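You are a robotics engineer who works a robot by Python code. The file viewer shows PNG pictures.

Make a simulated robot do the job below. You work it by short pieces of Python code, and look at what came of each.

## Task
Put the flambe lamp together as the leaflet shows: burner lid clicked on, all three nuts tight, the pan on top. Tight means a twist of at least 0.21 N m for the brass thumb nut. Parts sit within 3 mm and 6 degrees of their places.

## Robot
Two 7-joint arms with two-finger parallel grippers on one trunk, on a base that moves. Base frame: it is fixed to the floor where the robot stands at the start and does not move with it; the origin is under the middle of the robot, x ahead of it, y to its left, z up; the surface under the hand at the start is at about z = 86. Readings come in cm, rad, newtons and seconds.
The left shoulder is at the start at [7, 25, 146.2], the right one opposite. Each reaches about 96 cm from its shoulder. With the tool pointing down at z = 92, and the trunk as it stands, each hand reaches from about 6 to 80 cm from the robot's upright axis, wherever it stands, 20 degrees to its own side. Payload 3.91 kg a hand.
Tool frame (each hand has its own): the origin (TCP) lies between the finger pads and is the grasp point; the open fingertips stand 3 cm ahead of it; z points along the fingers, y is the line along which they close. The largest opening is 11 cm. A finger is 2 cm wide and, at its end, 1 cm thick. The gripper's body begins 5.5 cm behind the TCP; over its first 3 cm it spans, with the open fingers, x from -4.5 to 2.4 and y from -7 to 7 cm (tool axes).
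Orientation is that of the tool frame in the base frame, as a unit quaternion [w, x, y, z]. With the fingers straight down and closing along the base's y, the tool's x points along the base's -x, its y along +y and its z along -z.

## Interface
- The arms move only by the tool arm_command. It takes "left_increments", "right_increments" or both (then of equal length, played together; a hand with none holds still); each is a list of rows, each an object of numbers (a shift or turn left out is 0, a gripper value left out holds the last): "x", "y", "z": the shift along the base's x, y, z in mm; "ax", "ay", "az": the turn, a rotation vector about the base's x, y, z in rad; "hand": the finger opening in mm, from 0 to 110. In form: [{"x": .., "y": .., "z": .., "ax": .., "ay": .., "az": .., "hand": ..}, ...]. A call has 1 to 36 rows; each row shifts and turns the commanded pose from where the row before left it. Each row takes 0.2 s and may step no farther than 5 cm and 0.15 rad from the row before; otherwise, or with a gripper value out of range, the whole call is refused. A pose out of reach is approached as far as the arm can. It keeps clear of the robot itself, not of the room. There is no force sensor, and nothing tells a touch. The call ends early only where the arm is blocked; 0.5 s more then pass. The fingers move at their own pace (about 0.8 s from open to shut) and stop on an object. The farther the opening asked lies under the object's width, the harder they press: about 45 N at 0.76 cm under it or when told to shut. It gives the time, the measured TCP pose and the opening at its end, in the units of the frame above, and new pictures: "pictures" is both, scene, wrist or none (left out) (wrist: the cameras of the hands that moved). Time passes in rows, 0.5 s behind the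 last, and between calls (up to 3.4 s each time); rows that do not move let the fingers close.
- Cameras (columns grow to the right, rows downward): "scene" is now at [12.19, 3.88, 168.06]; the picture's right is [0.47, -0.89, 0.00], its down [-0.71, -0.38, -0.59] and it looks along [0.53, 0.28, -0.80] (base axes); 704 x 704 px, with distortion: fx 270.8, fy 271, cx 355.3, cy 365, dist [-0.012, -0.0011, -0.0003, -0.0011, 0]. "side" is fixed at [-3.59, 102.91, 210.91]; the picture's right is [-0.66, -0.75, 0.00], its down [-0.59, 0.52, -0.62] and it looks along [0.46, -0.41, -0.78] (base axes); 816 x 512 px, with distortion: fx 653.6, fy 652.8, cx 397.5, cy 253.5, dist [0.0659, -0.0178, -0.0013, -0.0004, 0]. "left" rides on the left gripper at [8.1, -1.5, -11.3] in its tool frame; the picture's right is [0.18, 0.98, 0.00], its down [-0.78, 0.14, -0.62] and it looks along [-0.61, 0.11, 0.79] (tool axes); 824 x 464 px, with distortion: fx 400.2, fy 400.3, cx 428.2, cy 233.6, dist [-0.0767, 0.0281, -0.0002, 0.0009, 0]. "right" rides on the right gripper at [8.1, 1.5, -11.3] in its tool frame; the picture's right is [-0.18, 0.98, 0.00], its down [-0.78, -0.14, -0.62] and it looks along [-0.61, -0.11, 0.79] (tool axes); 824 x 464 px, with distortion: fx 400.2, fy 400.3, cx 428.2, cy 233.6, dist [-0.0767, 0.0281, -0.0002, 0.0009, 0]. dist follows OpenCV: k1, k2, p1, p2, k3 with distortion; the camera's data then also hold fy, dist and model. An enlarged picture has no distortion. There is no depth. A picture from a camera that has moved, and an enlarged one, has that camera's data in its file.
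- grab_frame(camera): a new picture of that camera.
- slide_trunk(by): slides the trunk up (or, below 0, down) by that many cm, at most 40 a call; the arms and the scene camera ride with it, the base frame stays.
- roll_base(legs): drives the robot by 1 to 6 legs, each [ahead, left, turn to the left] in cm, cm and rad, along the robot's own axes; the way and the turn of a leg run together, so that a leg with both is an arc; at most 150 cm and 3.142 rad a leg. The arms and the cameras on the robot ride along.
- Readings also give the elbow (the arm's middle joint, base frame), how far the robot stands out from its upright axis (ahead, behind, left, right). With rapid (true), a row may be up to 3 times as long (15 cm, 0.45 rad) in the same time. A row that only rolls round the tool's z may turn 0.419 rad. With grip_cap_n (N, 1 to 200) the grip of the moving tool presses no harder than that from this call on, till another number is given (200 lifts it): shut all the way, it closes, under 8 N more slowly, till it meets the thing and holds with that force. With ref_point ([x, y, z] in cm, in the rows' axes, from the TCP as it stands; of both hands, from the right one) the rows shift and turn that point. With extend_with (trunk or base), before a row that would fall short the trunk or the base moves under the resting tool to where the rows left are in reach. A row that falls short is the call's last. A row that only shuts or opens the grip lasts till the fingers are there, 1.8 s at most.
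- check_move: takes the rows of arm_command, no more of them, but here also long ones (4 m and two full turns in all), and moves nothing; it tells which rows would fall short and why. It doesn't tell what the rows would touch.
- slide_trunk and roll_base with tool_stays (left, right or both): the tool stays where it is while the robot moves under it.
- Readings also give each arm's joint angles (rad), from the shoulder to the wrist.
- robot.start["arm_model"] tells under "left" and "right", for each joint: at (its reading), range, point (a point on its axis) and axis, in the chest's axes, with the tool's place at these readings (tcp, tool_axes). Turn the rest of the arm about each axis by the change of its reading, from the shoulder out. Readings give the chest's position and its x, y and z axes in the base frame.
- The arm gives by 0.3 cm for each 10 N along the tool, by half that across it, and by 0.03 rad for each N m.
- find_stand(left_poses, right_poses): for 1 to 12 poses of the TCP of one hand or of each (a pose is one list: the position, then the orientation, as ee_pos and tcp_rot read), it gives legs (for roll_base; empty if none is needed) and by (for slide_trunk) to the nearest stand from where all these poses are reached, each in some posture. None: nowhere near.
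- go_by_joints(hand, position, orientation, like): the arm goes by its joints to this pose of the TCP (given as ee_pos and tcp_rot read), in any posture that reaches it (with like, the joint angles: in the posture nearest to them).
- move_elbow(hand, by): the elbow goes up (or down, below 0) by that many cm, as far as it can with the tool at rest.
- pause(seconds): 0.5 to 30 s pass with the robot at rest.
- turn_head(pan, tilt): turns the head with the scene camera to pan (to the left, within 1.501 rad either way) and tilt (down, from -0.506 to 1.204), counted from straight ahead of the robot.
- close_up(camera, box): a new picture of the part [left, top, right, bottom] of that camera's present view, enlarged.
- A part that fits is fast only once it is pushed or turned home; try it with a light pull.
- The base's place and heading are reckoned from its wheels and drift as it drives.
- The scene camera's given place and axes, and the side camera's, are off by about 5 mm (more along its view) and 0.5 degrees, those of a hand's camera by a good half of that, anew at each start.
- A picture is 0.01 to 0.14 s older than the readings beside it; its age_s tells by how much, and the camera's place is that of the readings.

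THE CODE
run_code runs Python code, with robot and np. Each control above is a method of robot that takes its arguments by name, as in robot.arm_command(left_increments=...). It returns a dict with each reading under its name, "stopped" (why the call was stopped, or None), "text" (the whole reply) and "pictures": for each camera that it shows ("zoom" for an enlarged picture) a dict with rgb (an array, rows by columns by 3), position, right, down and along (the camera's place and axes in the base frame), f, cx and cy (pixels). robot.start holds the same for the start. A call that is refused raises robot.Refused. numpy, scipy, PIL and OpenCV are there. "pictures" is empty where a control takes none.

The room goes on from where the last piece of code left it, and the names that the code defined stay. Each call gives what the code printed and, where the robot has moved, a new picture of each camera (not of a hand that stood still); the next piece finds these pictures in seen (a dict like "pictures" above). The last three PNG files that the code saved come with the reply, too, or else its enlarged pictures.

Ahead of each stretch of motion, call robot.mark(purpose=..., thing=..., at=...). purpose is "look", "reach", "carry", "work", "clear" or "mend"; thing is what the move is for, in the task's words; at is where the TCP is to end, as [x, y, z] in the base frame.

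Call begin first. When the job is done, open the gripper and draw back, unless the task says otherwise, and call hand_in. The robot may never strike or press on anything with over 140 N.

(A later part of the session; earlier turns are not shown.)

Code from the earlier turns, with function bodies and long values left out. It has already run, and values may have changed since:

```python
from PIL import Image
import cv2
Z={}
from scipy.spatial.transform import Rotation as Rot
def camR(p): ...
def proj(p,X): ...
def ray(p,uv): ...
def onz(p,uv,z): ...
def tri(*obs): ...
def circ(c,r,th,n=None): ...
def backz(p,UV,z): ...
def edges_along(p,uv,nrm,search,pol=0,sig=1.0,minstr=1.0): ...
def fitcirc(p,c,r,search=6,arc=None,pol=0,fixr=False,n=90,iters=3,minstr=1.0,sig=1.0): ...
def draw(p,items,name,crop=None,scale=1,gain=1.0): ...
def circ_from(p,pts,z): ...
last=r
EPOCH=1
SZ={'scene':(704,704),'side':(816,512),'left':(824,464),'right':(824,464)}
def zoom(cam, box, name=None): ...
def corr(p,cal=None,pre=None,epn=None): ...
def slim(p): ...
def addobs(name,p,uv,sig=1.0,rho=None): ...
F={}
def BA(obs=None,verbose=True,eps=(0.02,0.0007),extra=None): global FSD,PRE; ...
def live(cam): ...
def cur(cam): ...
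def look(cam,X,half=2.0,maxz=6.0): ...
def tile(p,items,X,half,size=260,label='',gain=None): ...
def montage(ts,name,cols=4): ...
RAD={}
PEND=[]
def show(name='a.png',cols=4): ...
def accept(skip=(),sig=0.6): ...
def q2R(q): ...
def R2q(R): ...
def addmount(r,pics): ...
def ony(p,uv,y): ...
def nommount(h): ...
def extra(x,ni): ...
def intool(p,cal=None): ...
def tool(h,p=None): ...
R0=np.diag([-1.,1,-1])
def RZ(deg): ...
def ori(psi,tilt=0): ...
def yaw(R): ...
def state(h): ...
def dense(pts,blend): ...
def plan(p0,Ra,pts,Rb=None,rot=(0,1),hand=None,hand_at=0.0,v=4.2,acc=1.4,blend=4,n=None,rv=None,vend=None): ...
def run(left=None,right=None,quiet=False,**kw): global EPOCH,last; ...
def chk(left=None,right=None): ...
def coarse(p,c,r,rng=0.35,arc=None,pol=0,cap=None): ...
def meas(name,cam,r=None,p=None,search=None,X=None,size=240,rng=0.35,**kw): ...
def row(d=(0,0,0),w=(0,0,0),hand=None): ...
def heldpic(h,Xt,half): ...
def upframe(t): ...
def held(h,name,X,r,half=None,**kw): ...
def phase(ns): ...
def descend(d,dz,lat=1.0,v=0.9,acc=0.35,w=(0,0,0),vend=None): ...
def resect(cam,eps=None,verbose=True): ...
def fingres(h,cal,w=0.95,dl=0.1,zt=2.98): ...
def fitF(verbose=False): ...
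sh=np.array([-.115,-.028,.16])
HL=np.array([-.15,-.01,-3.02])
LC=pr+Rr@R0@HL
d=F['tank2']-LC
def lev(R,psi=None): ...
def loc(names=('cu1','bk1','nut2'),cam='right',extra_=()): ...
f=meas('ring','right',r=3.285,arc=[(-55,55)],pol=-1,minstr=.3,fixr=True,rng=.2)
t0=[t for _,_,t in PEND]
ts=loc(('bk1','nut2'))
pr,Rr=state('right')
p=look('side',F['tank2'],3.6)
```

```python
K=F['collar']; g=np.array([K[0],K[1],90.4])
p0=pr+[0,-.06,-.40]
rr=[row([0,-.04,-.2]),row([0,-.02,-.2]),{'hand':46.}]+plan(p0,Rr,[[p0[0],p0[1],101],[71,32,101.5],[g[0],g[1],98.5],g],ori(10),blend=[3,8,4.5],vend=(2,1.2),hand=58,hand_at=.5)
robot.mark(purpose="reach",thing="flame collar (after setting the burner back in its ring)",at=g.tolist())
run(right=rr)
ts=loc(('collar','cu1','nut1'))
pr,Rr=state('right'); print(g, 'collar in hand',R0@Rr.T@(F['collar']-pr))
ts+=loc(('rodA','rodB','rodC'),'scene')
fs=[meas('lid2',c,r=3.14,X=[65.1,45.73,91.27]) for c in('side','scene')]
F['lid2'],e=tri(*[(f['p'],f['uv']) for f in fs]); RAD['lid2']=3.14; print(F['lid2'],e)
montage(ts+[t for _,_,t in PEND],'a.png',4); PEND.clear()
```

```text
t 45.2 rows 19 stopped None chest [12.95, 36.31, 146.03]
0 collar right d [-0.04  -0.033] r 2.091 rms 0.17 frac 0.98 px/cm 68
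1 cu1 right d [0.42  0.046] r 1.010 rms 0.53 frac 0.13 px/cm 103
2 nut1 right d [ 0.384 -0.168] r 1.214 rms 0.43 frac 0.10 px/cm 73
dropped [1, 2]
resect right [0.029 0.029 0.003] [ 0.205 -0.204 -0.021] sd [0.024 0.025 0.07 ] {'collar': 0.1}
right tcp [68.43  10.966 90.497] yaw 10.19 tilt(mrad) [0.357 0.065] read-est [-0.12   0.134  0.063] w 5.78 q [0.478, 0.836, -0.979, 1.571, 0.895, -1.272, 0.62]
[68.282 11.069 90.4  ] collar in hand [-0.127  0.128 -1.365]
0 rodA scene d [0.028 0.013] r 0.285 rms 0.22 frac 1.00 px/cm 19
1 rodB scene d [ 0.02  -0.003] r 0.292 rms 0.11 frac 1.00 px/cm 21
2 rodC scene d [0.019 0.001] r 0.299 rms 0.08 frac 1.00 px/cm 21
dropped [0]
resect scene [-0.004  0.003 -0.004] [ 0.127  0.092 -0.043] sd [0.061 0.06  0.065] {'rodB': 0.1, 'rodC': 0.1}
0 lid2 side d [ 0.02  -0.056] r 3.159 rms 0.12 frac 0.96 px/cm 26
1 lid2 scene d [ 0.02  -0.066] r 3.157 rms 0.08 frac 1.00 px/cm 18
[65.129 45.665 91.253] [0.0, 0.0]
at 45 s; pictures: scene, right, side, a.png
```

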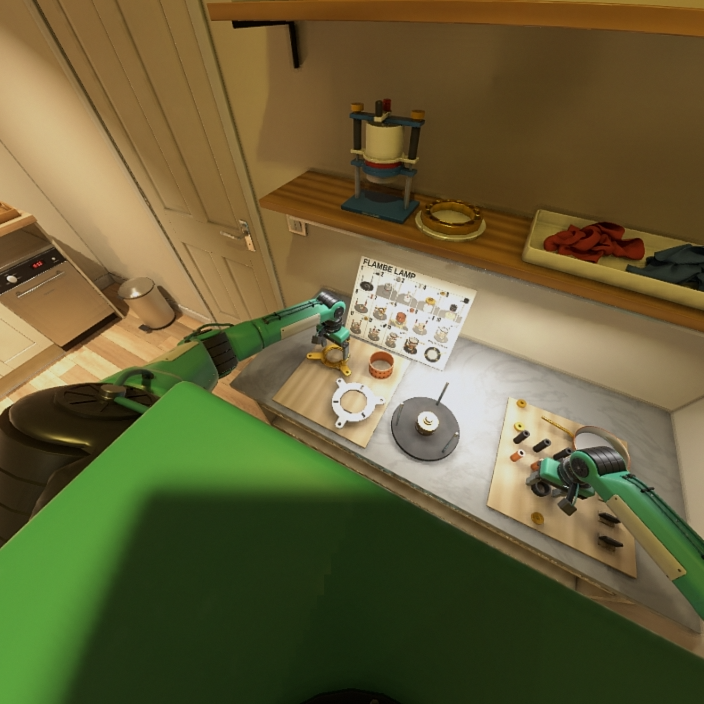

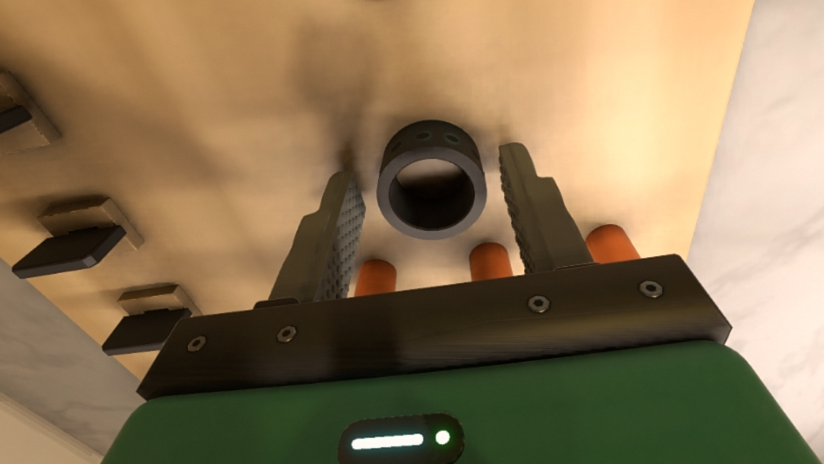

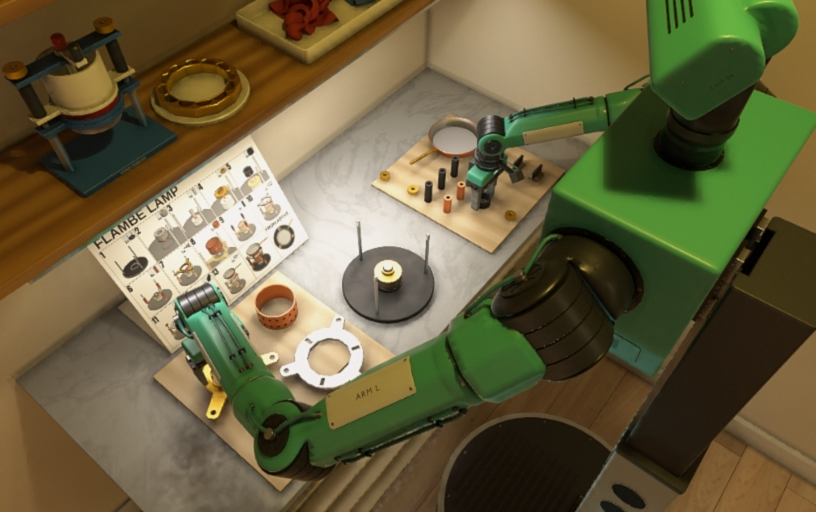

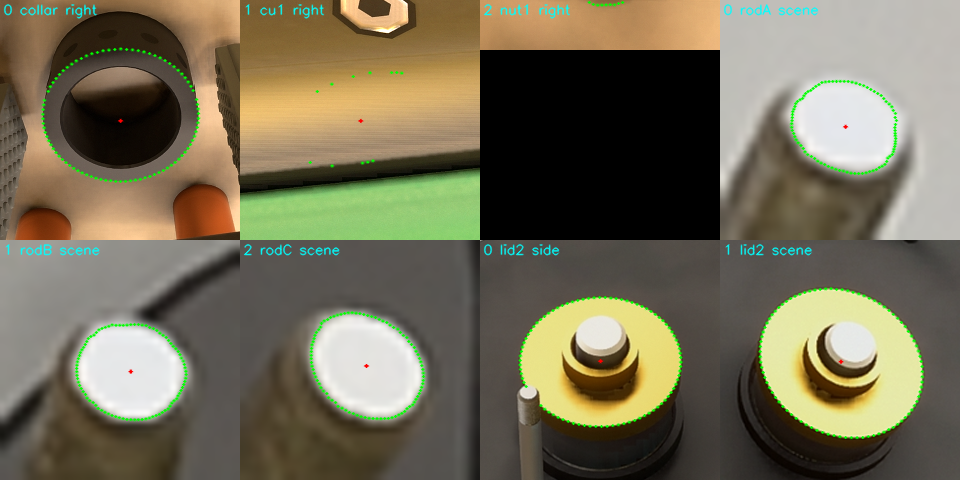

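```python
pl,Rl=tool('left')
CMD={'right':[pr.copy(),Rr.copy()],'left':[pl.copy(),Rl.copy()]}
HIST=[]
_run=run
def run(left=None,right=None,**kw):
    r=_run(left,right,**kw)
    for h,rows in(('left',left),('right',right)):
        for q in rows or []:
            CMD[h][0]=CMD[h][0]+np.array([q.get(k,0) for k in'xyz'])/10
            CMD[h][1]=Rot.from_rotvec([q.get(k,0) for k in('ax','ay','az')]).as_matrix()@CMD[h][1]
    return r
def st(h,tag=''):
    p,R=tool(h); e=p-CMD[h][0]; w=Rot.from_matrix(R@CMD[h][1].T).as_rotvec()*1000; t=Rot.from_matrix(R@ori(yaw(R)).T).as_rotvec()*1000
    HIST.append((h,EPOCH,tag,CMD[h][0].copy(),e,w,np.array(last[h+'_joint angles'])))
    print(h,'tcp',p,'yaw %.2f'%yaw(R),'tilt',t[:2].round(1),'| act-cmd',e,w.round(1),'w',last[h+'_gripper_width'],'q',last[h+'_joint angles']); return p,R
run(right=[{'hand':0}],grip_cap_n=20)
f=held('right','collar',[-.13,0,-1.365],2.09,arc=[(-70,70),(110,250)]); PEND.clear()
HC=f['c'].copy(); print(last['right_gripper_width'])
assert abs(last['right_gripper_width']-4.1)<.25
g=F['lid2']+[0,0,1.0+.45+2.4]-ori(10)@R0@HC
gc=g-[-.05,.15,0]
p0,Rc=CMD['right']
rr=plan(p0,Rc,[[p0[0],p0[1],101.5],[71,32,101.5],[gc[0],gc[1],101.3],gc],ori(10),blend=[5,8,2.5],vend=(2,1.0))
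robot.mark(purpose="carry",thing="flame collar onto the lid's neck",at=(g-[0,0,1.45]).tolist())
run(right=rr)
ts=loc(('rodB','rodC','bk1','nut2'))
pr,Rr=st('right','hover'); print(g)
f=held('right','collar',HC,2.09,arc=[(-70,70),(110,250)]); fb=held('right','collarbot',HC-[0,0,2.4],2.09,arc=[(-70,70)],fixr=True)
fl=meas('lid2','right',arc=[(-75,75)])
print('collar bottom',pr+Rr@R0@fb['c'],pr+Rr@R0@(f['c']-[0,0,2.4]),'lid',fl['c'])
montage(ts+[t for _,_,t in PEND],'a.png',4); PEND.clear()
```

```text
t 46.6 rows 1 stopped None chest [12.95, 36.3, 146.03]
0 collar right d [ 0.035 -0.018] r 2.102 rms 0.23 frac 0.95 px/cm 68
    at given z [-0.095 -0.018 -1.365]  by radius [-0.14  -0.009 -1.294]
4.15
t 50.7 rows 16 stopped None chest [12.96, 36.51, 145.93]
0 rodB right no fit
1 rodC right d [-0.043  0.073] r 0.295 rms 0.29 frac 1.00 px/cm 172
2 bk1 right d [-0.039  0.093] r 0.998 rms 0.19 frac 0.99 px/cm 61
3 nut2 right d [-0.031  0.085] r 1.398 rms 0.47 frac 0.98 px/cm 54
dropped [0]
resect right [-0.035  0.043  0.001] [-0.439  0.71  -0.51 ] sd [0.038 0.012 0.035] {'rodC': 0.1, 'bk1': 0.1, 'nut2': 0.1}
right tcp [65.237 45.521 96.541] yaw 10.15 tilt [ 1.7 -0.5] | act-cmd [-0.033 -0.028  0.073] [ 1.7 -0.5  2.6] w 4.15 q [0.696, 0.202, -1.143, 1.443, 0.702, -1.593, 1.03]
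[65.219 45.699 96.468]
0 collar right d [0.002 0.002] r 2.103 rms 0.19 frac 0.93 px/cm 68
    at given z [-0.093 -0.016 -1.365]  by radius [-0.144 -0.007 -1.285]
1 collarbot right d [-0.012  0.005] r 2.090 rms 0.34 frac 0.98 px/cm 67
    at given z [-0.107 -0.013 -3.765]  by radius [-0.107 -0.013 -3.765]
2 lid2 right d [ 0.021 -0.031] r 3.155 rms 0.24 frac 1.00 px/cm 46
collar bottom [65.136 45.496 92.776] [65.15  45.495 92.776] lid [65.15  45.634 91.253]
at 51 s; pictures: scene, right, side, a.png
```

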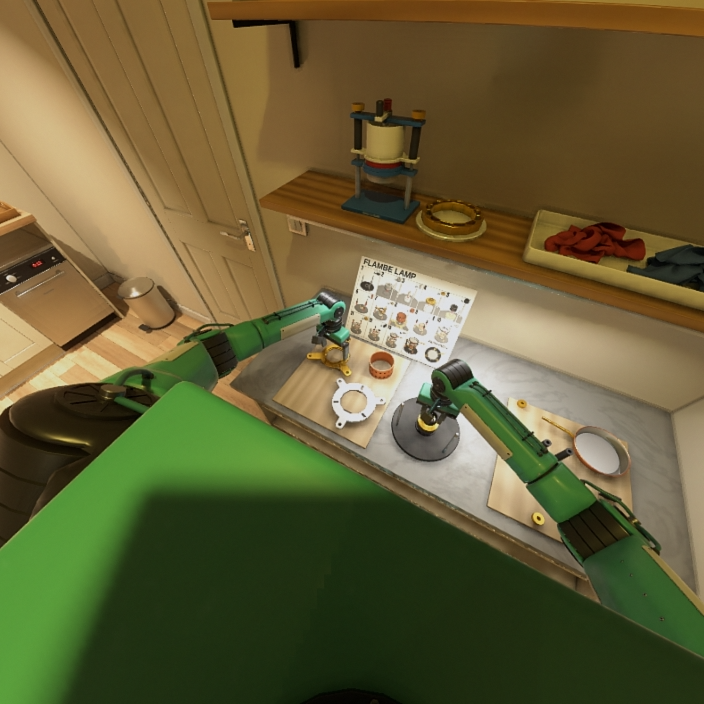

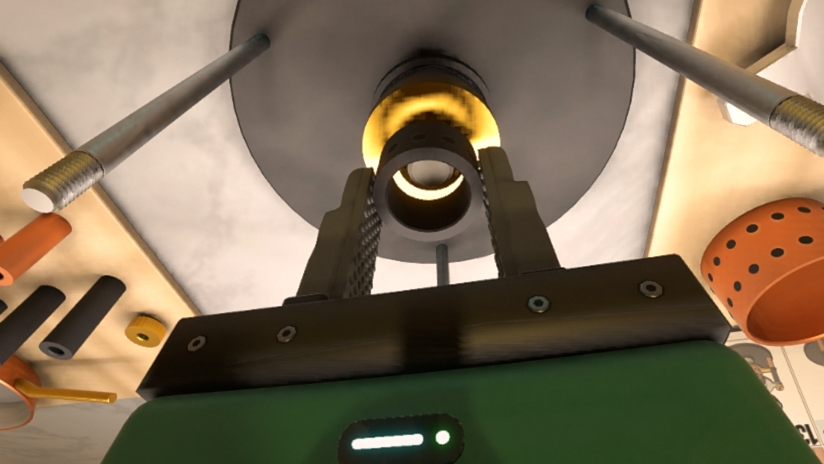

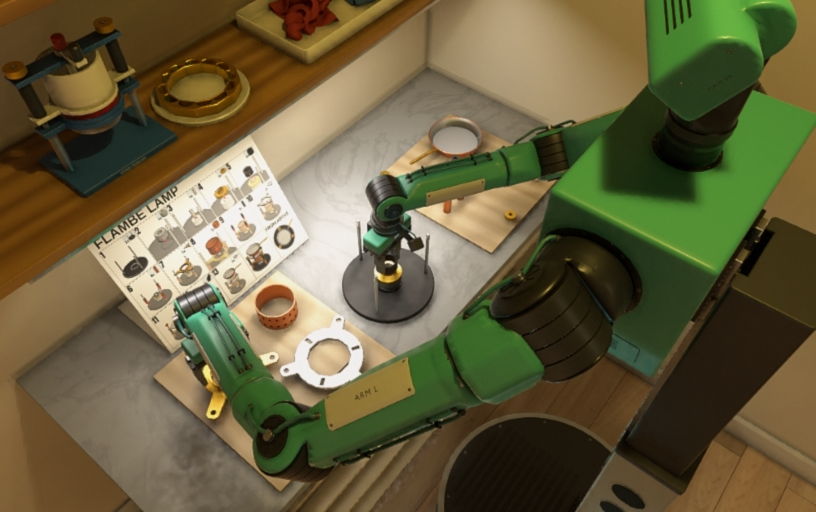

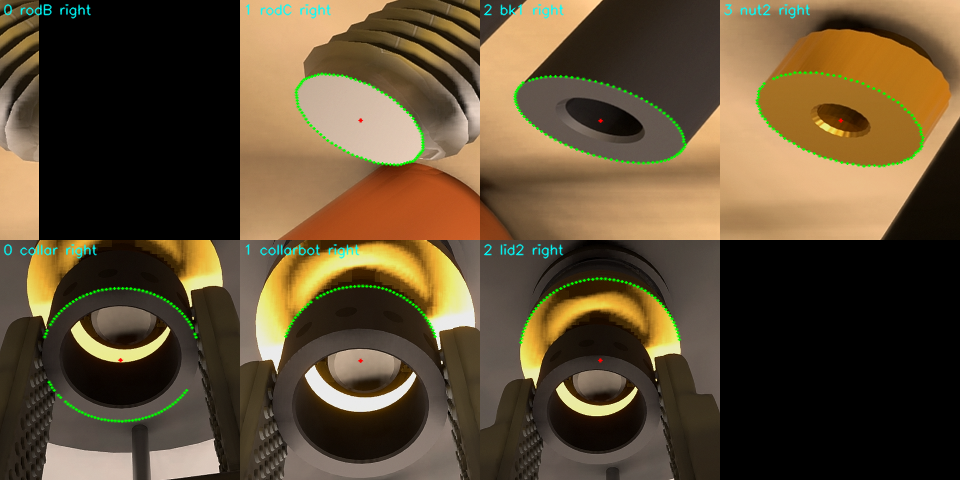

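```python
LM=set('rodA rodB rodC cu1 cu2 cu3 bk1 bk2 bk3 nut1 nut2 nut3 th1 th2 th3 sh1 sh2 sh3 lid2'.split()); RAD['lid2']=3.155; RAD['collar']=2.1
for n in('rodA','rodB','rodC'): RAD[n]=.297
def hidden(cam,uv):
    u,v=uv
    if cam=='right': return 135<u<735 and v>320-(u-180)*.128-6
    if cam=='left': return 100<u<750 and v>243+(u-165)*.126-6
    return False
def autoloc(cam,names=None,maxn=8,verbose=True,eps=None):
    PEND.clear(); p=corr(cur(cam)); W,H=SZ[cam]; cand=[]
    for n in sorted(names or LM):
        c=camR(p)@(F[n]-p['position'])
        if c[2]<3 or np.hypot(c[0],c[1])/c[2]>1.5: continue
        uv=proj(p,F[n])[0]; m=RAD[n]*p['f']/c[2]*.7
        if m<uv[0]<W-m and m<uv[1]<H-m and not hidden(cam,uv): cand.append((np.linalg.norm(c),n))
    import io,contextlib
    good=0
    with contextlib.redirect_stdout(io.StringIO()):
        for _,n in sorted(cand):
            f=meas(n,cam,size=200,**({'pol':-1} if n[:3]=='rod' else {'pol':1} if n[:2] in('th','sh') else {}))
            ok=f is not None and f['frac']>.6 and abs(f['r']/RAD[n]-1)<(.04 if RAD[n]<.6 else .025) and (f['frac']>.85 or f['rms']<.35 or n[:2] in('th','sh'))
            if not ok: PEND.pop()
            else: good+=1
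            if good>=maxn: break
    ts=[t for _,_,t in PEND]; accept()
    if ts: resect(cam,eps,verbose)
    else: print('no landmarks',cam)
    return ts
def down(h,d,dz,**kw): return descend(d,dz,**kw)
run(right=descend([0.0,.15,0],1.55,lat=.15,v=.4,acc=.18))
ts=autoloc('right'); pr,Rr=st('right','down')
f=held('right','collar',HC,2.1,arc=[(-70,70),(110,250)]); print('collar top',pr+Rr@R0@f['c_r'])
a=meas('collar2','side',r=2.1,X=pr+Rr@R0@f['c_r'],arc=[(20,100),(140,200)])
montage(ts+[cv2.resize(t,(200,200)) for _,_,t in PEND],'a.png',6); PEND.clear()
p=corr(Z['h_sh']); U=np.array([np.cos(.164),np.sin(.164),0])
for uv in[(37,288),(400,345),(700,385)]: X=onz(p,uv,133.5); print('shelf edge',X,X@U)
```

```text
t 52.1 rows 6 stopped None chest [12.96, 36.5, 145.94]
resect right [ 0.07   0.038 -0.024] [-0.463 -1.107  0.944] sd [0.053 0.043 0.039] {'bk1': 0.7, 'nut2': 0.8}
right tcp [65.138 45.589 94.976] yaw 10.26 tilt [ 2.4 -1.5] | act-cmd [-0.132 -0.11   0.058] [ 2.4 -1.5  4.5] w 4.15 q [0.684, 0.192, -1.152, 1.41, 0.688, -1.562, 1.021]
0 collar right d [-0.     0.002] r 2.102 rms 0.26 frac 0.72 px/cm 67
    at given z [-0.095 -0.016 -1.365]  by radius [-0.102 -0.015 -1.354]
collar top [65.042 45.56  93.622]
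1 collar2 side d [-0.017  0.026] r 2.053 rms 0.60 frac 0.77 px/cm 27
shelf edge [ 74.141 116.018 133.5  ] 92.08779527495732
shelf edge [ 82.704  60.748 133.5  ] 91.51193812251938
shelf edge [ 89.968  24.78  133.5  ] 92.80700418144501
at 52 s; pictures: scene, right, side, a.png
```

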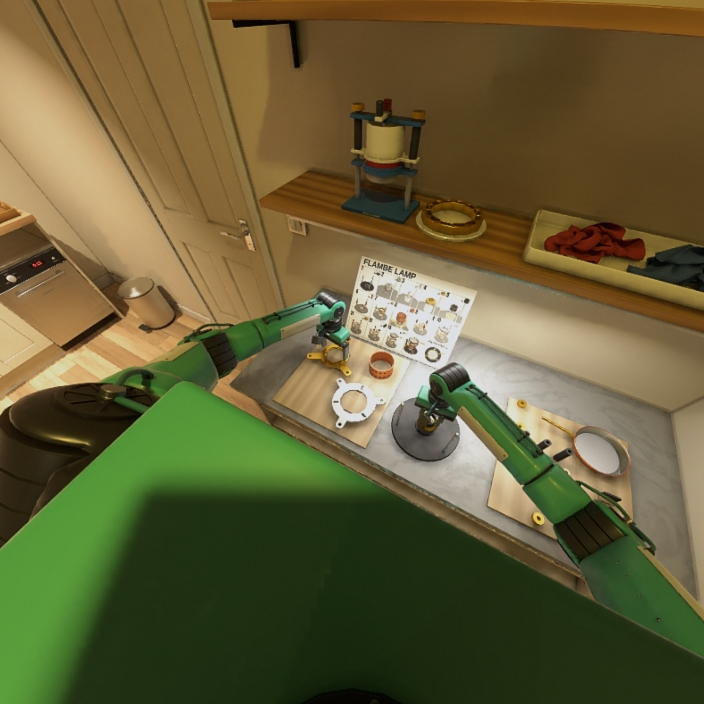

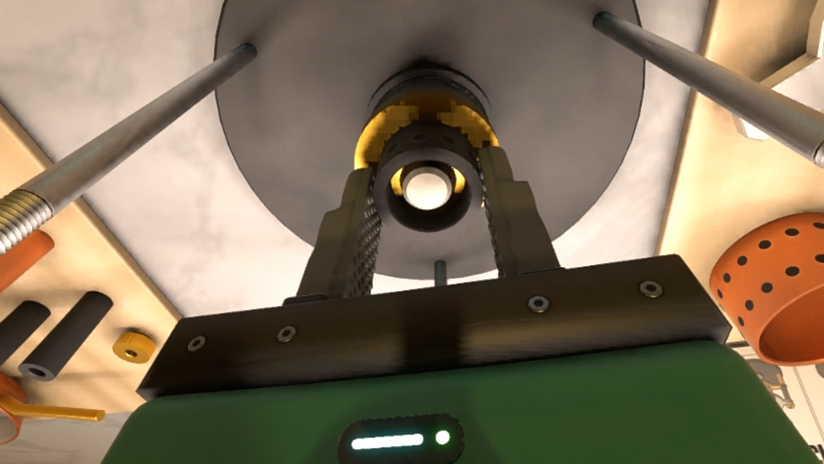

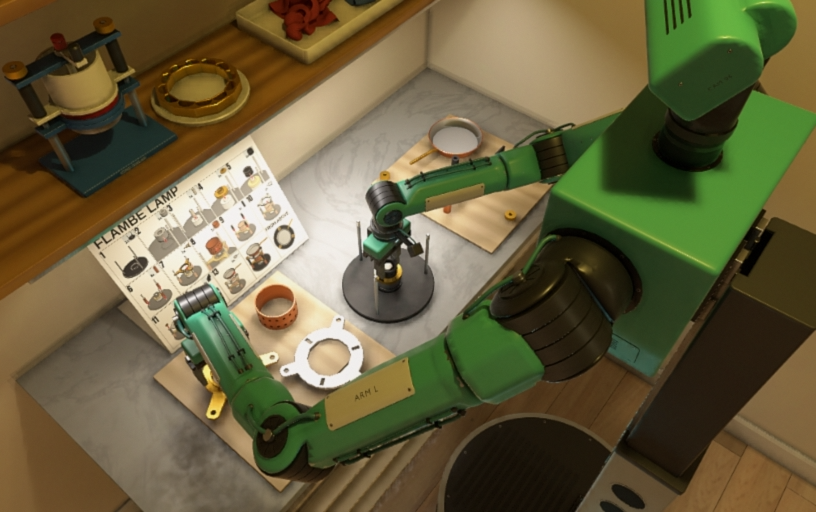

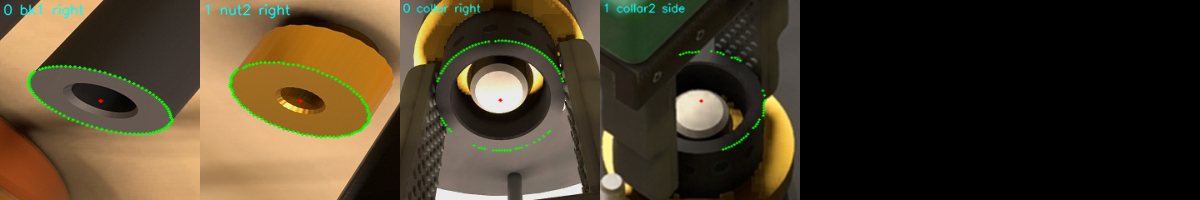

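```python
OFFB=np.array([0,0,0.])   # actual minus commanded, over the right board
def goto(h,pts,psi=None,R=None,**kw):
    p0,Rc=CMD[h]; return plan(p0,Rc,pts,R if R is not None else (ori(psi) if psi is not None else None),**kw)
K=F['cu1']; g=np.array([K[0],K[1],K[2]-1.1+3]); p0=CMD['right'][0]
rr=[{'hand':56.}]+goto('right',[[p0[0],p0[1],101],[71,31,101.3],[g[0],g[1],100.5],g],10,blend=[3,6,4],vend=(2,1.2),hand=36,hand_at=.3)
robot.mark(purpose="reach",thing="first copper spacer",at=g.tolist())
run(right=rr)
ts=autoloc('right'); pr,Rr=st('right','grasp'); print('in hand',R0@Rr.T@(K-pr))
ts+=autoloc('scene',['rodB','rodC','th1','th2','nut1'])
fs=[meas('collar2',c,r=2.1,X=[65.1,45.65,93.65],size=200) for c in('side','scene')]
F['collar2'],e=tri(*[(f['p'],f['uv']) for f in fs]); RAD['collar2']=2.1; print(F['collar2'],e)
montage(ts+[t for _,_,t in PEND],'a.png',6); PEND.clear(); LM.discard('lid2'); LM.add('collar2')
```

```text
t 56.1 rows 14 stopped None chest [12.95, 36.34, 146.19]
resect right [-0.104  0.007  0.038] [-0.03   0.712 -0.804] sd [0.022 0.024 0.025] {'cu1': 0.5, 'cu2': 0.1, 'cu3': 0.3}
right tcp [72.426 19.666 93.748] yaw 9.80 tilt [ 4.7 -2.8] | act-cmd [ 0.03  -0.005  0.111] [ 4.7 -2.8 -3.4] w 3.63 q [0.611, 0.665, -1.0, 1.508, 0.869, -1.405, 0.686]
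in hand [-0.036  0.001 -2.011]
resect scene [-0.     0.008  0.011] [ 0.1    0.149 -0.193] sd [0.054 0.055 0.045] {'rodC': 0.2, 'rodB': 0.3, 'th2': 0.4, 'th1': 0.2, 'nut1': 0.2}
0 collar2 side d [-0.078  0.028] r 2.104 rms 0.25 frac 0.80 px/cm 27
1 collar2 scene d [-0.088  0.012] r 2.101 rms 0.27 frac 0.83 px/cm 19
[65.034 45.664 93.62 ] [0.0, 0.0]
at 56 s; pictures: scene, right, side, a.png
```

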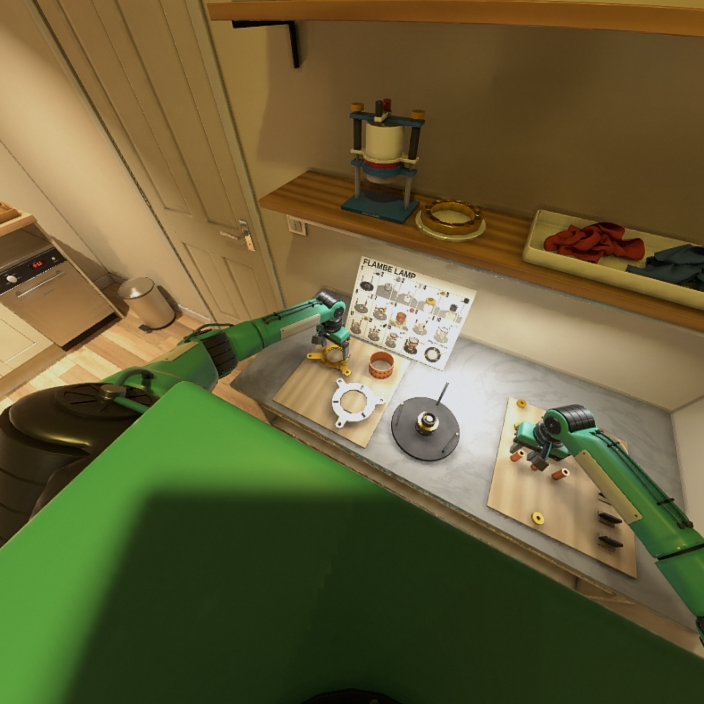

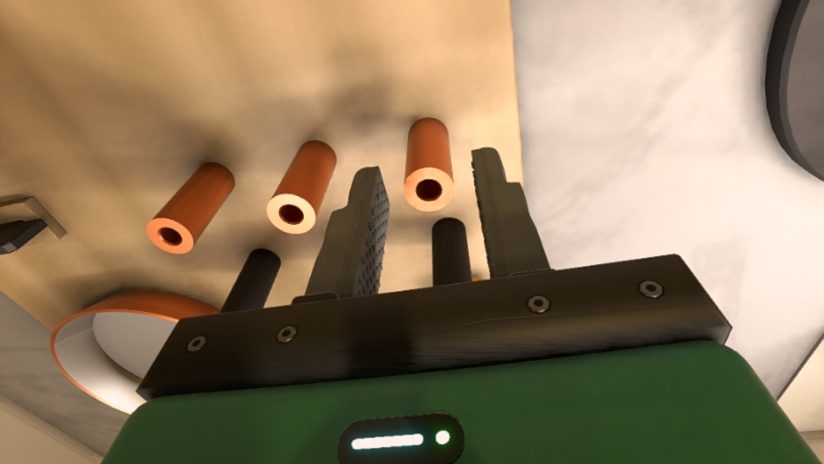

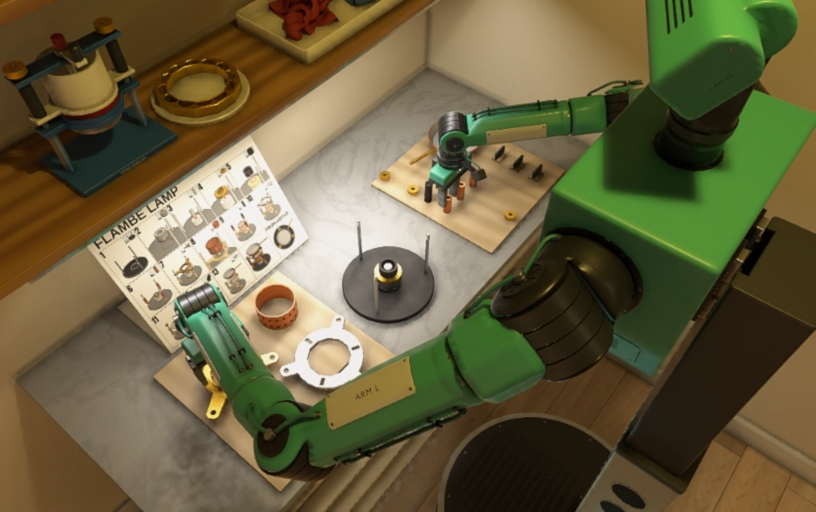

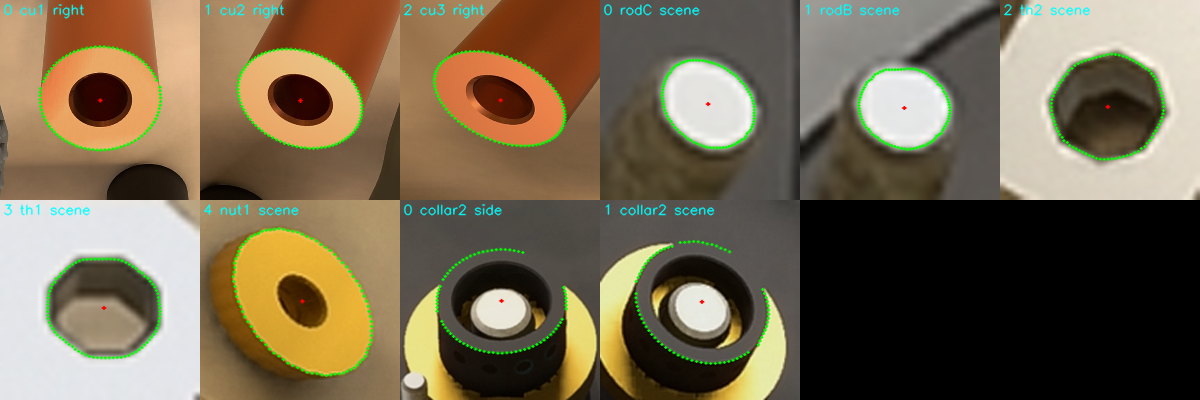

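```python
def sp_inhand(n,L,zt):
    f=held('right',n,[0,0,zt],1.0,arc=[(-70,70),(110,250)],size=200)
    fb=held('right',n+'bot',f['c']-[0,0,L],1.0,arc=[(-75,75)],fixr=True,size=200,rng=.25)
    ts=[t for _,_,t in PEND]; PEND.clear(); return f['c'].copy(),fb['c'].copy(),ts
def sp_carry(n,rod,L,what,off=(0,0,.08),gap=.6):
    global HT,HB,ZT
    ZT=(R0@Rr.T@(F[n]-pr))[2]
    robot.mark(purpose="reach",thing=what,at=pr.tolist())
    run(right=[{'hand':0}],grip_cap_n=25); LM.discard(n)
    HT,HB,ts=sp_inhand(n,L,ZT); print(last['right_gripper_width'])
    assert abs(last['right_gripper_width']-1.92)<.2 and np.linalg.norm(HB[:2])<.5
    g=F[rod]+[0,0,gap]-ori(10)@R0@HB; gc=g-np.array(off); p0=CMD['right'][0]; top=gc[2]+2.2
    rr=goto('right',[[p0[0],p0[1],top],[gc[0],gc[1],top],gc],10,blend=[9,2.0],vend=(1.5,1.0))
    robot.mark(purpose="carry",thing=what+" onto its rod",at=[g[0],g[1],96.3 if L<5.5 else 101.5])
    run(right=rr); return sp_hover(n,rod,L)
def sp_hover(n,rod,L):
    global pr,Rr,HT,HB
    ts=autoloc('right'); pr,Rr=st('right','hover '+rod)
    HT,HB,t2=sp_inhand(n,L,ZT); B=pr+Rr@R0@HB; d=F[rod]-B; ax=Rr@R0@(HT-HB)/L
    print('bottom',B,'to rod',d,'axis',ax)
    p=look('side',F[rod]+[0,0,1],2); s=tile(p,[(B,1.0),(F[rod],.3)],F[rod]+[0,0,.6],1.8,400,'side')
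    p=look('right',B,2); s2=tile(p,[(B,1.0),(F[rod],.3),(F[rod]-[0,0,3],.4),(F[rod]-[0,0,5],.4)],B-[0,0,1.5],1.8,400,'hand')
    montage(ts+t2,'a.png',6); montage([s,s2],'b.png',2); return d
d=sp_carry('cu1','rodB',5.0,'first copper spacer')
```

```text
t 57.4 rows 1 stopped None chest [12.93, 36.33, 146.19]
0 cu1 right d [-0.092 -0.011] r 1.000 rms 0.27 frac 0.91 px/cm 125
    at given z [-0.092 -0.011 -2.011]  by radius [-0.092 -0.011 -2.011]
1 cu1bot right d [-0.003 -0.024] r 1.000 rms 0.09 frac 1.00 px/cm 115
    at given z [-0.095 -0.035 -7.011]  by radius [-0.095 -0.035 -7.011]
1.92
t 61.9 rows 17 stopped None chest [12.9, 36.48, 146.01]
resect right [0.077 0.07  0.085] [ 0.673  1.72  -1.568] sd [0.013 0.017 0.007] {'rodC': 0.4, 'collar2': 0.1, 'th1': 0.1, 'th3': 0.2, 'bk1': 0.2, 'cu2': 0.4, 'bk2': 0.1, 'nut2': 0.1}
right tcp [ 60.012  53.442 108.879] yaw 10.13 tilt [0.2 1. ] | act-cmd [-0.003  0.047 -0.05 ] [0.2 1.  2.2] w 1.91 q [0.899, 0.082, -1.25, 1.588, 0.885, -1.778, 1.316]
0 cu1 right d [-0.094 -0.012] r 1.002 rms 0.30 frac 0.98 px/cm 125
    at given z [-0.094 -0.012 -2.011]  by radius [-0.107 -0.01  -1.99 ]
1 cu1bot right d [ 0.014 -0.021] r 1.000 rms 0.20 frac 0.98 px/cm 115
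    at given z [-0.08  -0.033 -7.011]  by radius [-0.08  -0.033 -7.011]
bottom [ 59.932  53.397 101.868] to rod [-0.005 -0.053 -0.47 ] axis [-0.003  0.003  1.   ]
at 62 s; pictures: scene, right, side, a.png, b.png
```

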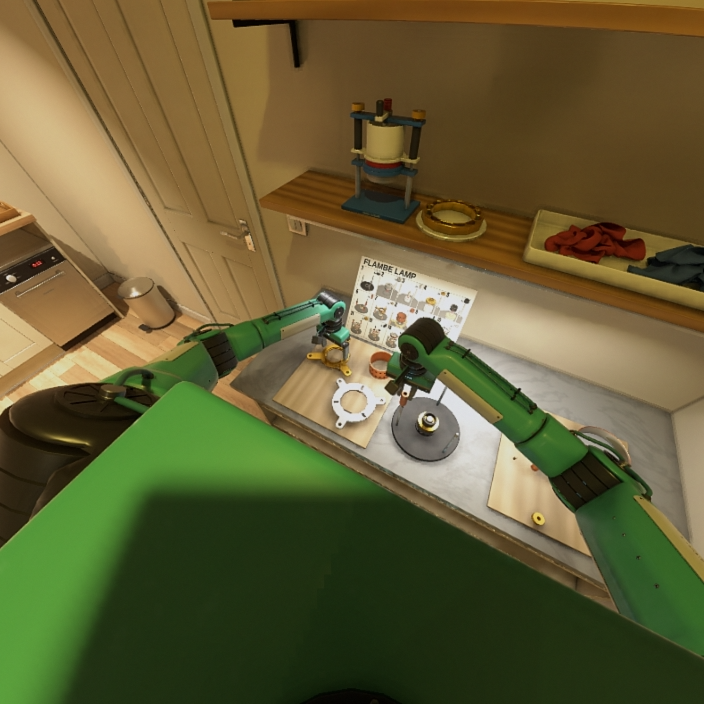

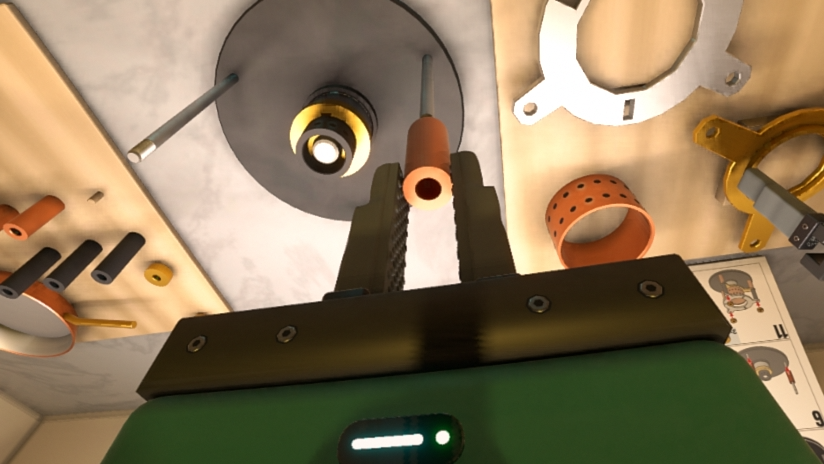

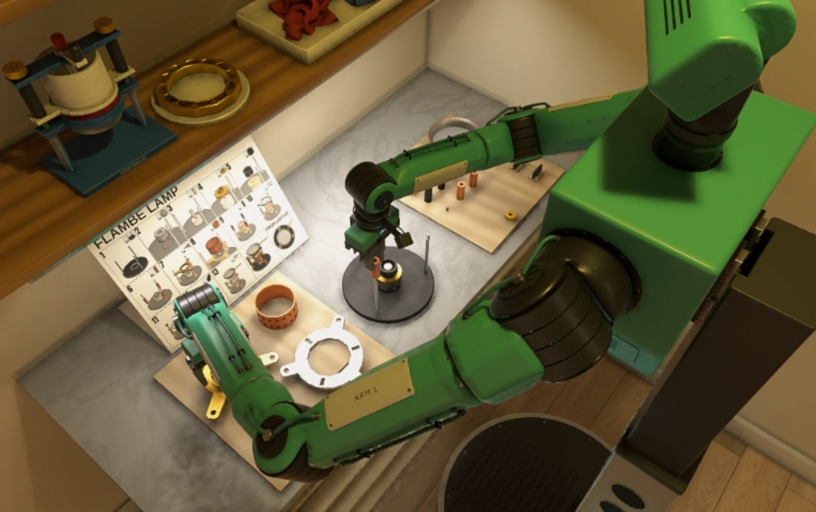

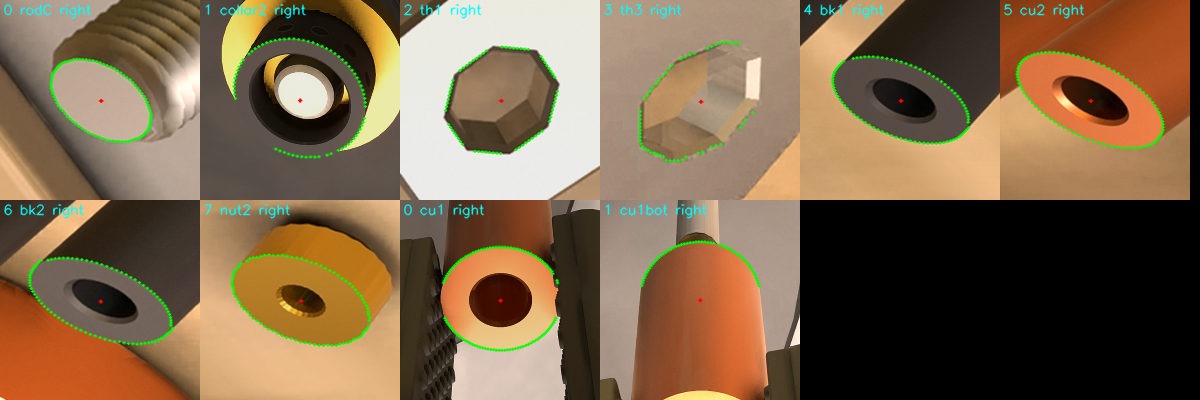

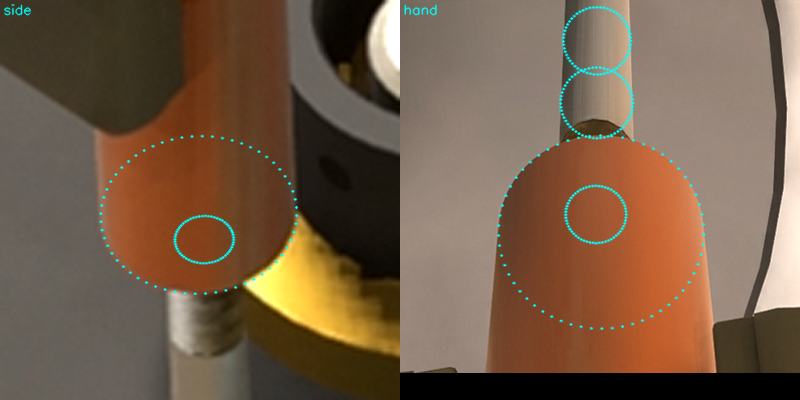

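```python
def slide(d,dz):
    head=[.12,.22,.28,.34,.5]; rest=dz-sum(head)
    n=int(np.ceil(rest/1.25))+1; w=np.sin(np.pi*(np.arange(n)+1.2)/(n+1.1)); w=w/w.sum()*rest
    zs=head+list(w); k=[.75,.25]+[0]*len(zs)
    return [row([d[0]*k[i],d[1]*k[i],-z]) for i,z in enumerate(zs)]
def sp_down(n,rod,L,d,zend):
    global pr,Rr
    run(right=slide(d,pr[2]-zend))
    ts=autoloc('right'); pr,Rr=st('right','down '+rod)
    f=held('right',n,[HT[0],HT[1],ZT],1.0,arc=[(-70,70)],size=200,fixr=True); ts+=[t for _,_,t in PEND]; PEND.clear()
    print('spacer top',pr+Rr@R0@f['c'],'rod',F[rod]); montage(ts,'a.png',6)
print([r['z'] for r in slide(d,pr[2]-96.3)])
sp_down('cu1','rodB',5.0,d,96.3)
```

```text
[-1.2, -2.2, -2.8, -3.4, -5.0, -5.29322, -9.26634, -12.50214, -14.74313, -15.811, -15.62078, -14.1876, -11.62551, -8.13837, -4.00365]
t 65.2 rows 15 stopped None chest [13.04, 36.57, 146.26]
resect right [ 0.075  0.043 -0.018] [ 0.057  0.923 -1.772] sd [0.018 0.024 0.016] {'collar2': 0.5, 'th1': 0.1, 'nut2': 0.4}
right tcp [59.941 53.368 96.28 ] yaw 10.12 tilt [ 1. -1.] | act-cmd [-0.069  0.026 -0.07 ] [ 1.  -1.   2.1] w 1.91 q [0.791, 0.072, -1.36, 1.381, 0.78, -1.531, 1.234]
0 cu1 right d [-0.005  0.001] r 1.000 rms 0.24 frac 0.92 px/cm 126
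    at given z [-0.099 -0.011 -2.011]  by radius [-0.099 -0.011 -2.011]
spacer top [59.847 53.342 94.269] rod [ 59.927  53.344 101.398]
at 65 s; pictures: scene, right, side, a.png
```

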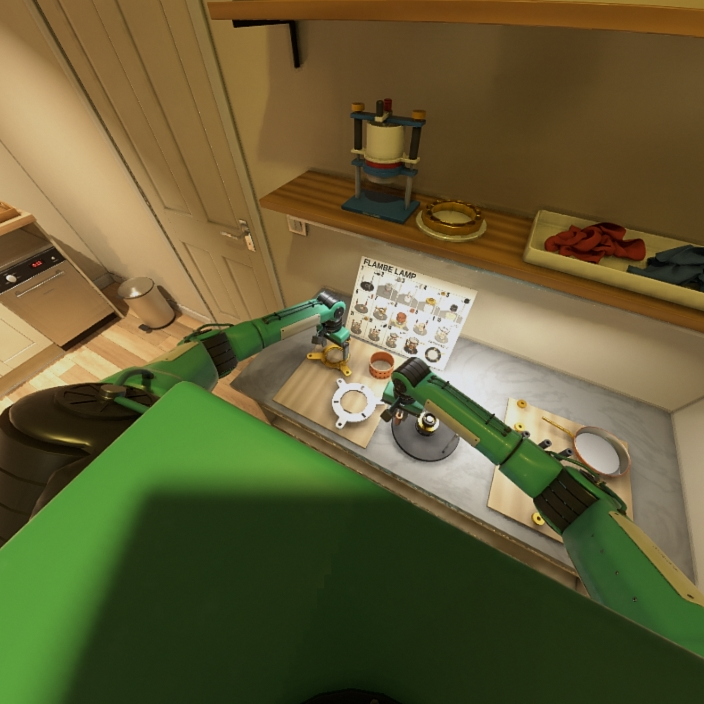

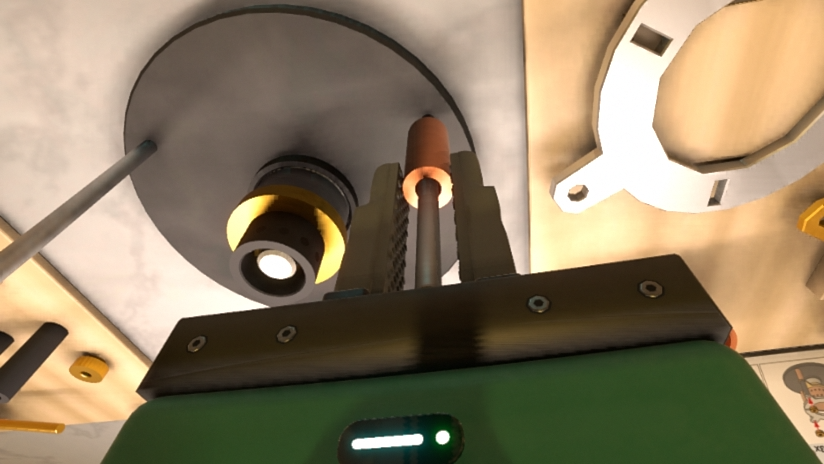

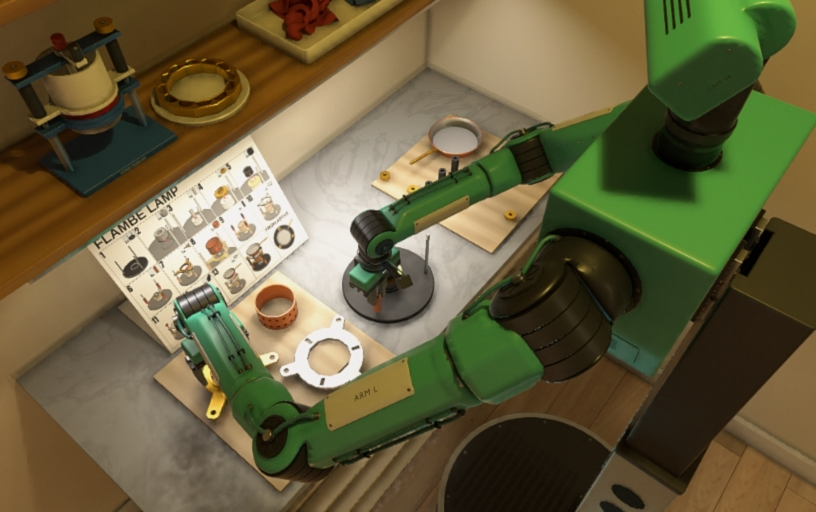

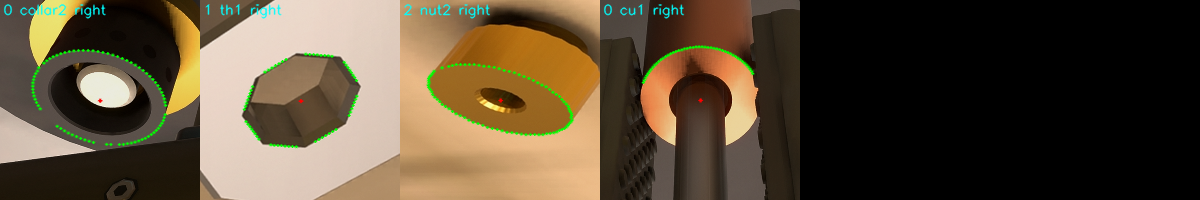

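```python
def sp_next(n,what,depth=1.1,opening=36,first=36,off=(0,0,.08),top=107.6):
    global pr,Rr
    K=F[n]; g=np.array([K[0],K[1],K[2]-depth+3])-np.array(off); p0=CMD['right'][0]
    rr=[{'hand':float(first)}]+goto('right',[[p0[0],p0[1],top],[g[0]-1,g[1]+8,top-.6],[g[0],g[1],g[2]+6],g],10,blend=[2.6,7,4],vend=(2,1.2),hand=opening,hand_at=.4)
    robot.mark(purpose="reach",thing=what,at=g.tolist())
    run(right=rr)
    ts=autoloc('right'); pr,Rr=st('right','grasp '+n); print('in hand',R0@Rr.T@(K-pr)); return ts
def placed(name,X,r,sc=('rodB','rodC','th1','th2','nut1'),**kw):
    ts=autoloc('scene',[n for n in sc if n in LM],verbose=False)
    fs=[meas(name,c,r=r,X=X,size=200,**kw) for c in('side','scene')]; ts=[t for _,_,t in PEND]; PEND.clear()
    if all(fs): print(name,tri(*[(f['p'],f['uv']) for f in fs]))
    return ts
ts=sp_next('cu2','second copper spacer')
ts+=placed('cuB',np.r_[F['rodB'][:2],92.37],1.0,arc=[(-150,150)])
for n in('rodA','rodB','rodC'): meas(n,'side',pol=-1,size=200)
montage(ts+[t for _,_,t in PEND],'a.png',6); PEND.clear()
```

```text
t 70.6 rows 20 stopped None chest [13.04, 36.33, 146.02]
resect right [0.068 0.084 0.012] [ 0.59  -0.48  -0.197] sd [0.024 0.024 0.034] {'cu2': 0.3, 'cu3': 0.1}
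right tcp [73.442 13.89  93.511] yaw 10.19 tilt [1.8 1.5] | act-cmd [-0.03  -0.072 -0.046] [1.8 1.5 3.3] w 3.6 q [0.693, 0.792, -1.138, 1.484, 1.0, -1.288, 0.637]
in hand [ 0.044  0.062 -1.774]
0 cuB side d [-0.108  0.034] r 1.006 rms 0.07 frac 1.00 px/cm 27
1 cuB scene d [-0.101 -0.04 ] r 1.002 rms 0.08 frac 1.00 px/cm 19
cuB (array([59.888, 53.324, 92.24 ]), [0.0, 0.0])
0 rodA side d [-0.002  0.017] r 0.293 rms 0.20 frac 1.00 px/cm 27
1 rodB side d [0.005 0.02 ] r 0.295 rms 0.22 frac 1.00 px/cm 29
2 rodC side d [-0.003 -0.001] r 0.291 rms 0.22 frac 1.00 px/cm 27
at 71 s; pictures: scene, right, side, a.png
```

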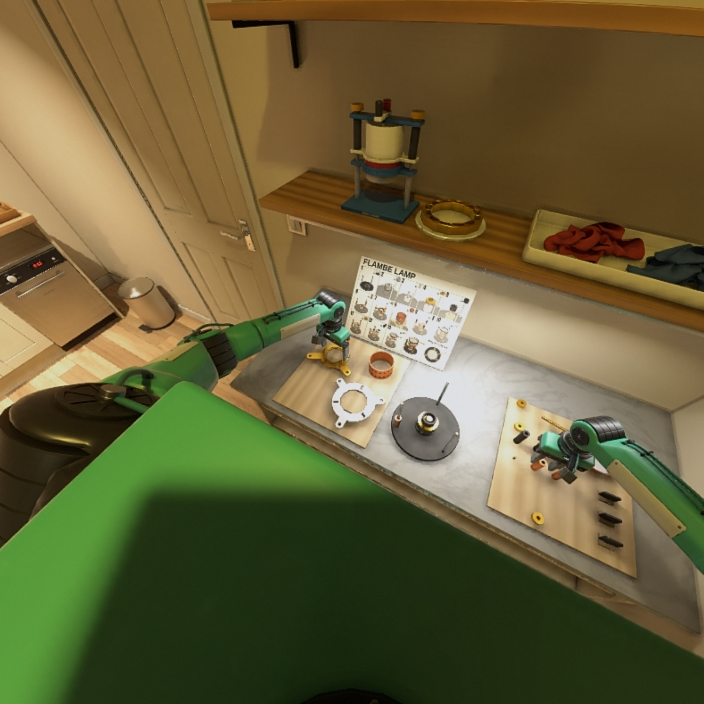

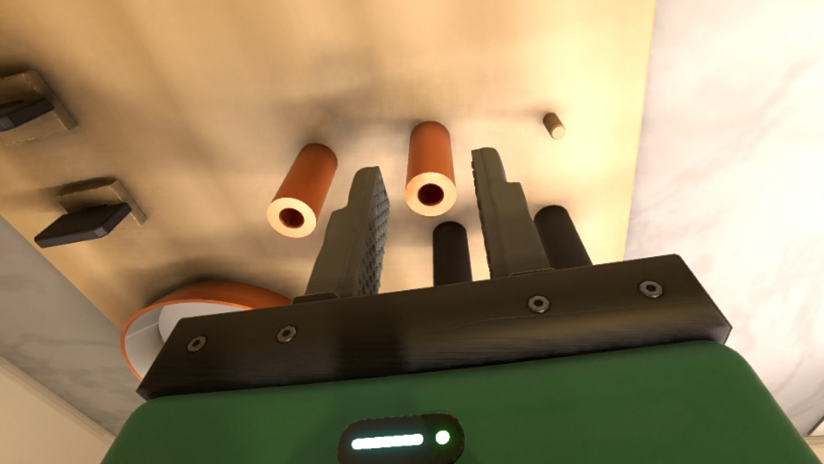

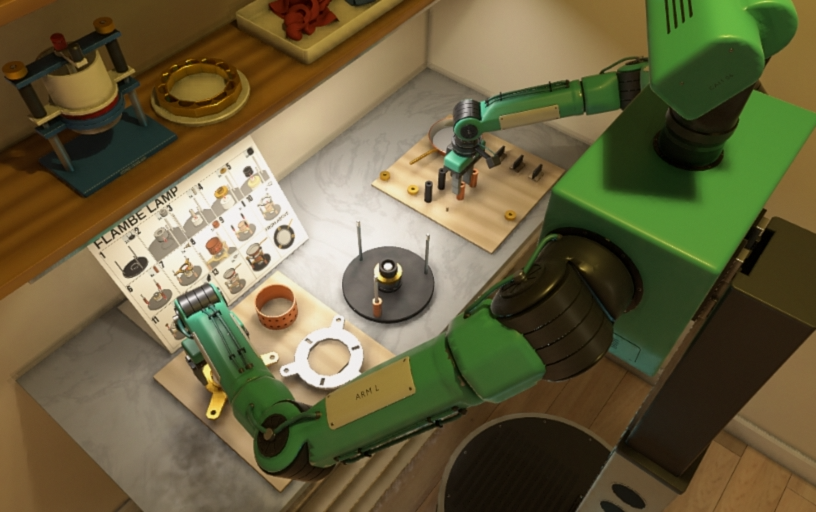

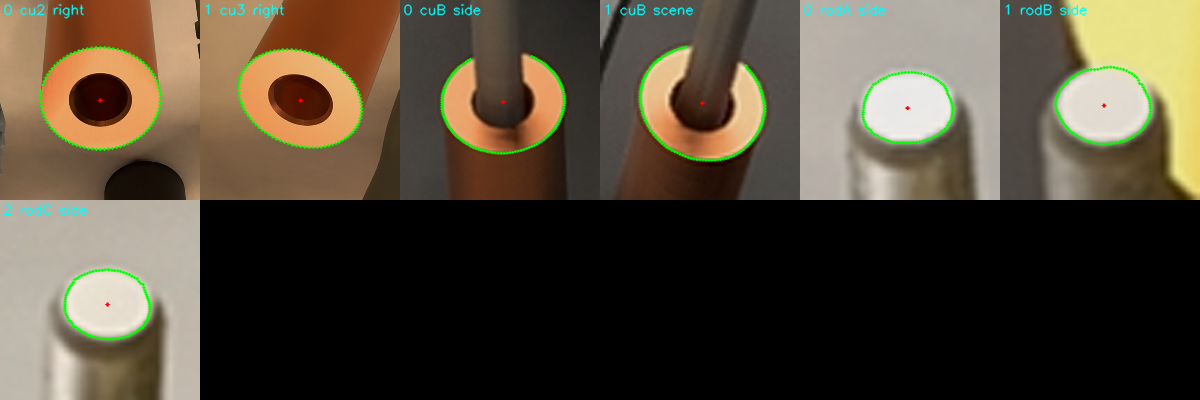

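```python
d=sp_carry('cu2','rodA',5.0,'second copper spacer',off=(0,0,0))
```

```text
t 72.0 rows 1 stopped None chest [12.88, 36.28, 146.12]
0 cu2 right d [ 0.076 -0.01 ] r 1.001 rms 0.30 frac 0.92 px/cm 126
    at given z [ 0.076 -0.01  -1.774]  by radius [ 0.07  -0.009 -1.765]
1 cu2bot right d [ 0.015 -0.004] r 1.000 rms 0.10 frac 1.00 px/cm 116
    at given z [ 0.09  -0.014 -6.774]  by radius [ 0.09  -0.014 -6.774]
1.91
t 76.4 rows 16 stopped None chest [12.96, 36.43, 146.1]
resect right [-0.045  0.065 -0.011] [0.927 1.91  0.349] sd [0.041 0.044 0.032] {'bk1': 0.6, 'bk2': 0.4, 'nut2': 0.2, 'nut3': 0.4}
right tcp [ 74.022  46.367 108.678] yaw 10.18 tilt [ 2.7 -1. ] | act-cmd [-0.163 -0.037 -0.093] [ 2.7 -1.   3.2] w 1.91 q [1.011, 0.206, -1.196, 1.354, 0.977, -1.656, 1.011]
0 cu2 right d [ 0.076 -0.01 ] r 1.000 rms 0.22 frac 0.94 px/cm 126
    at given z [ 0.076 -0.01  -1.774]  by radius [ 0.075 -0.01  -1.771]
1 cu2bot right d [ 0.017 -0.004] r 1.000 rms 0.24 frac 0.98 px/cm 116
    at given z [ 0.093 -0.014 -6.774]  by radius [ 0.093 -0.014 -6.774]
bottom [ 74.123  46.388 101.904] to rod [ 0.152  0.018 -0.507] axis [-0.005 -0.003  1.   ]
at 76 s; pictures: scene, right, side, a.png, b.png
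```

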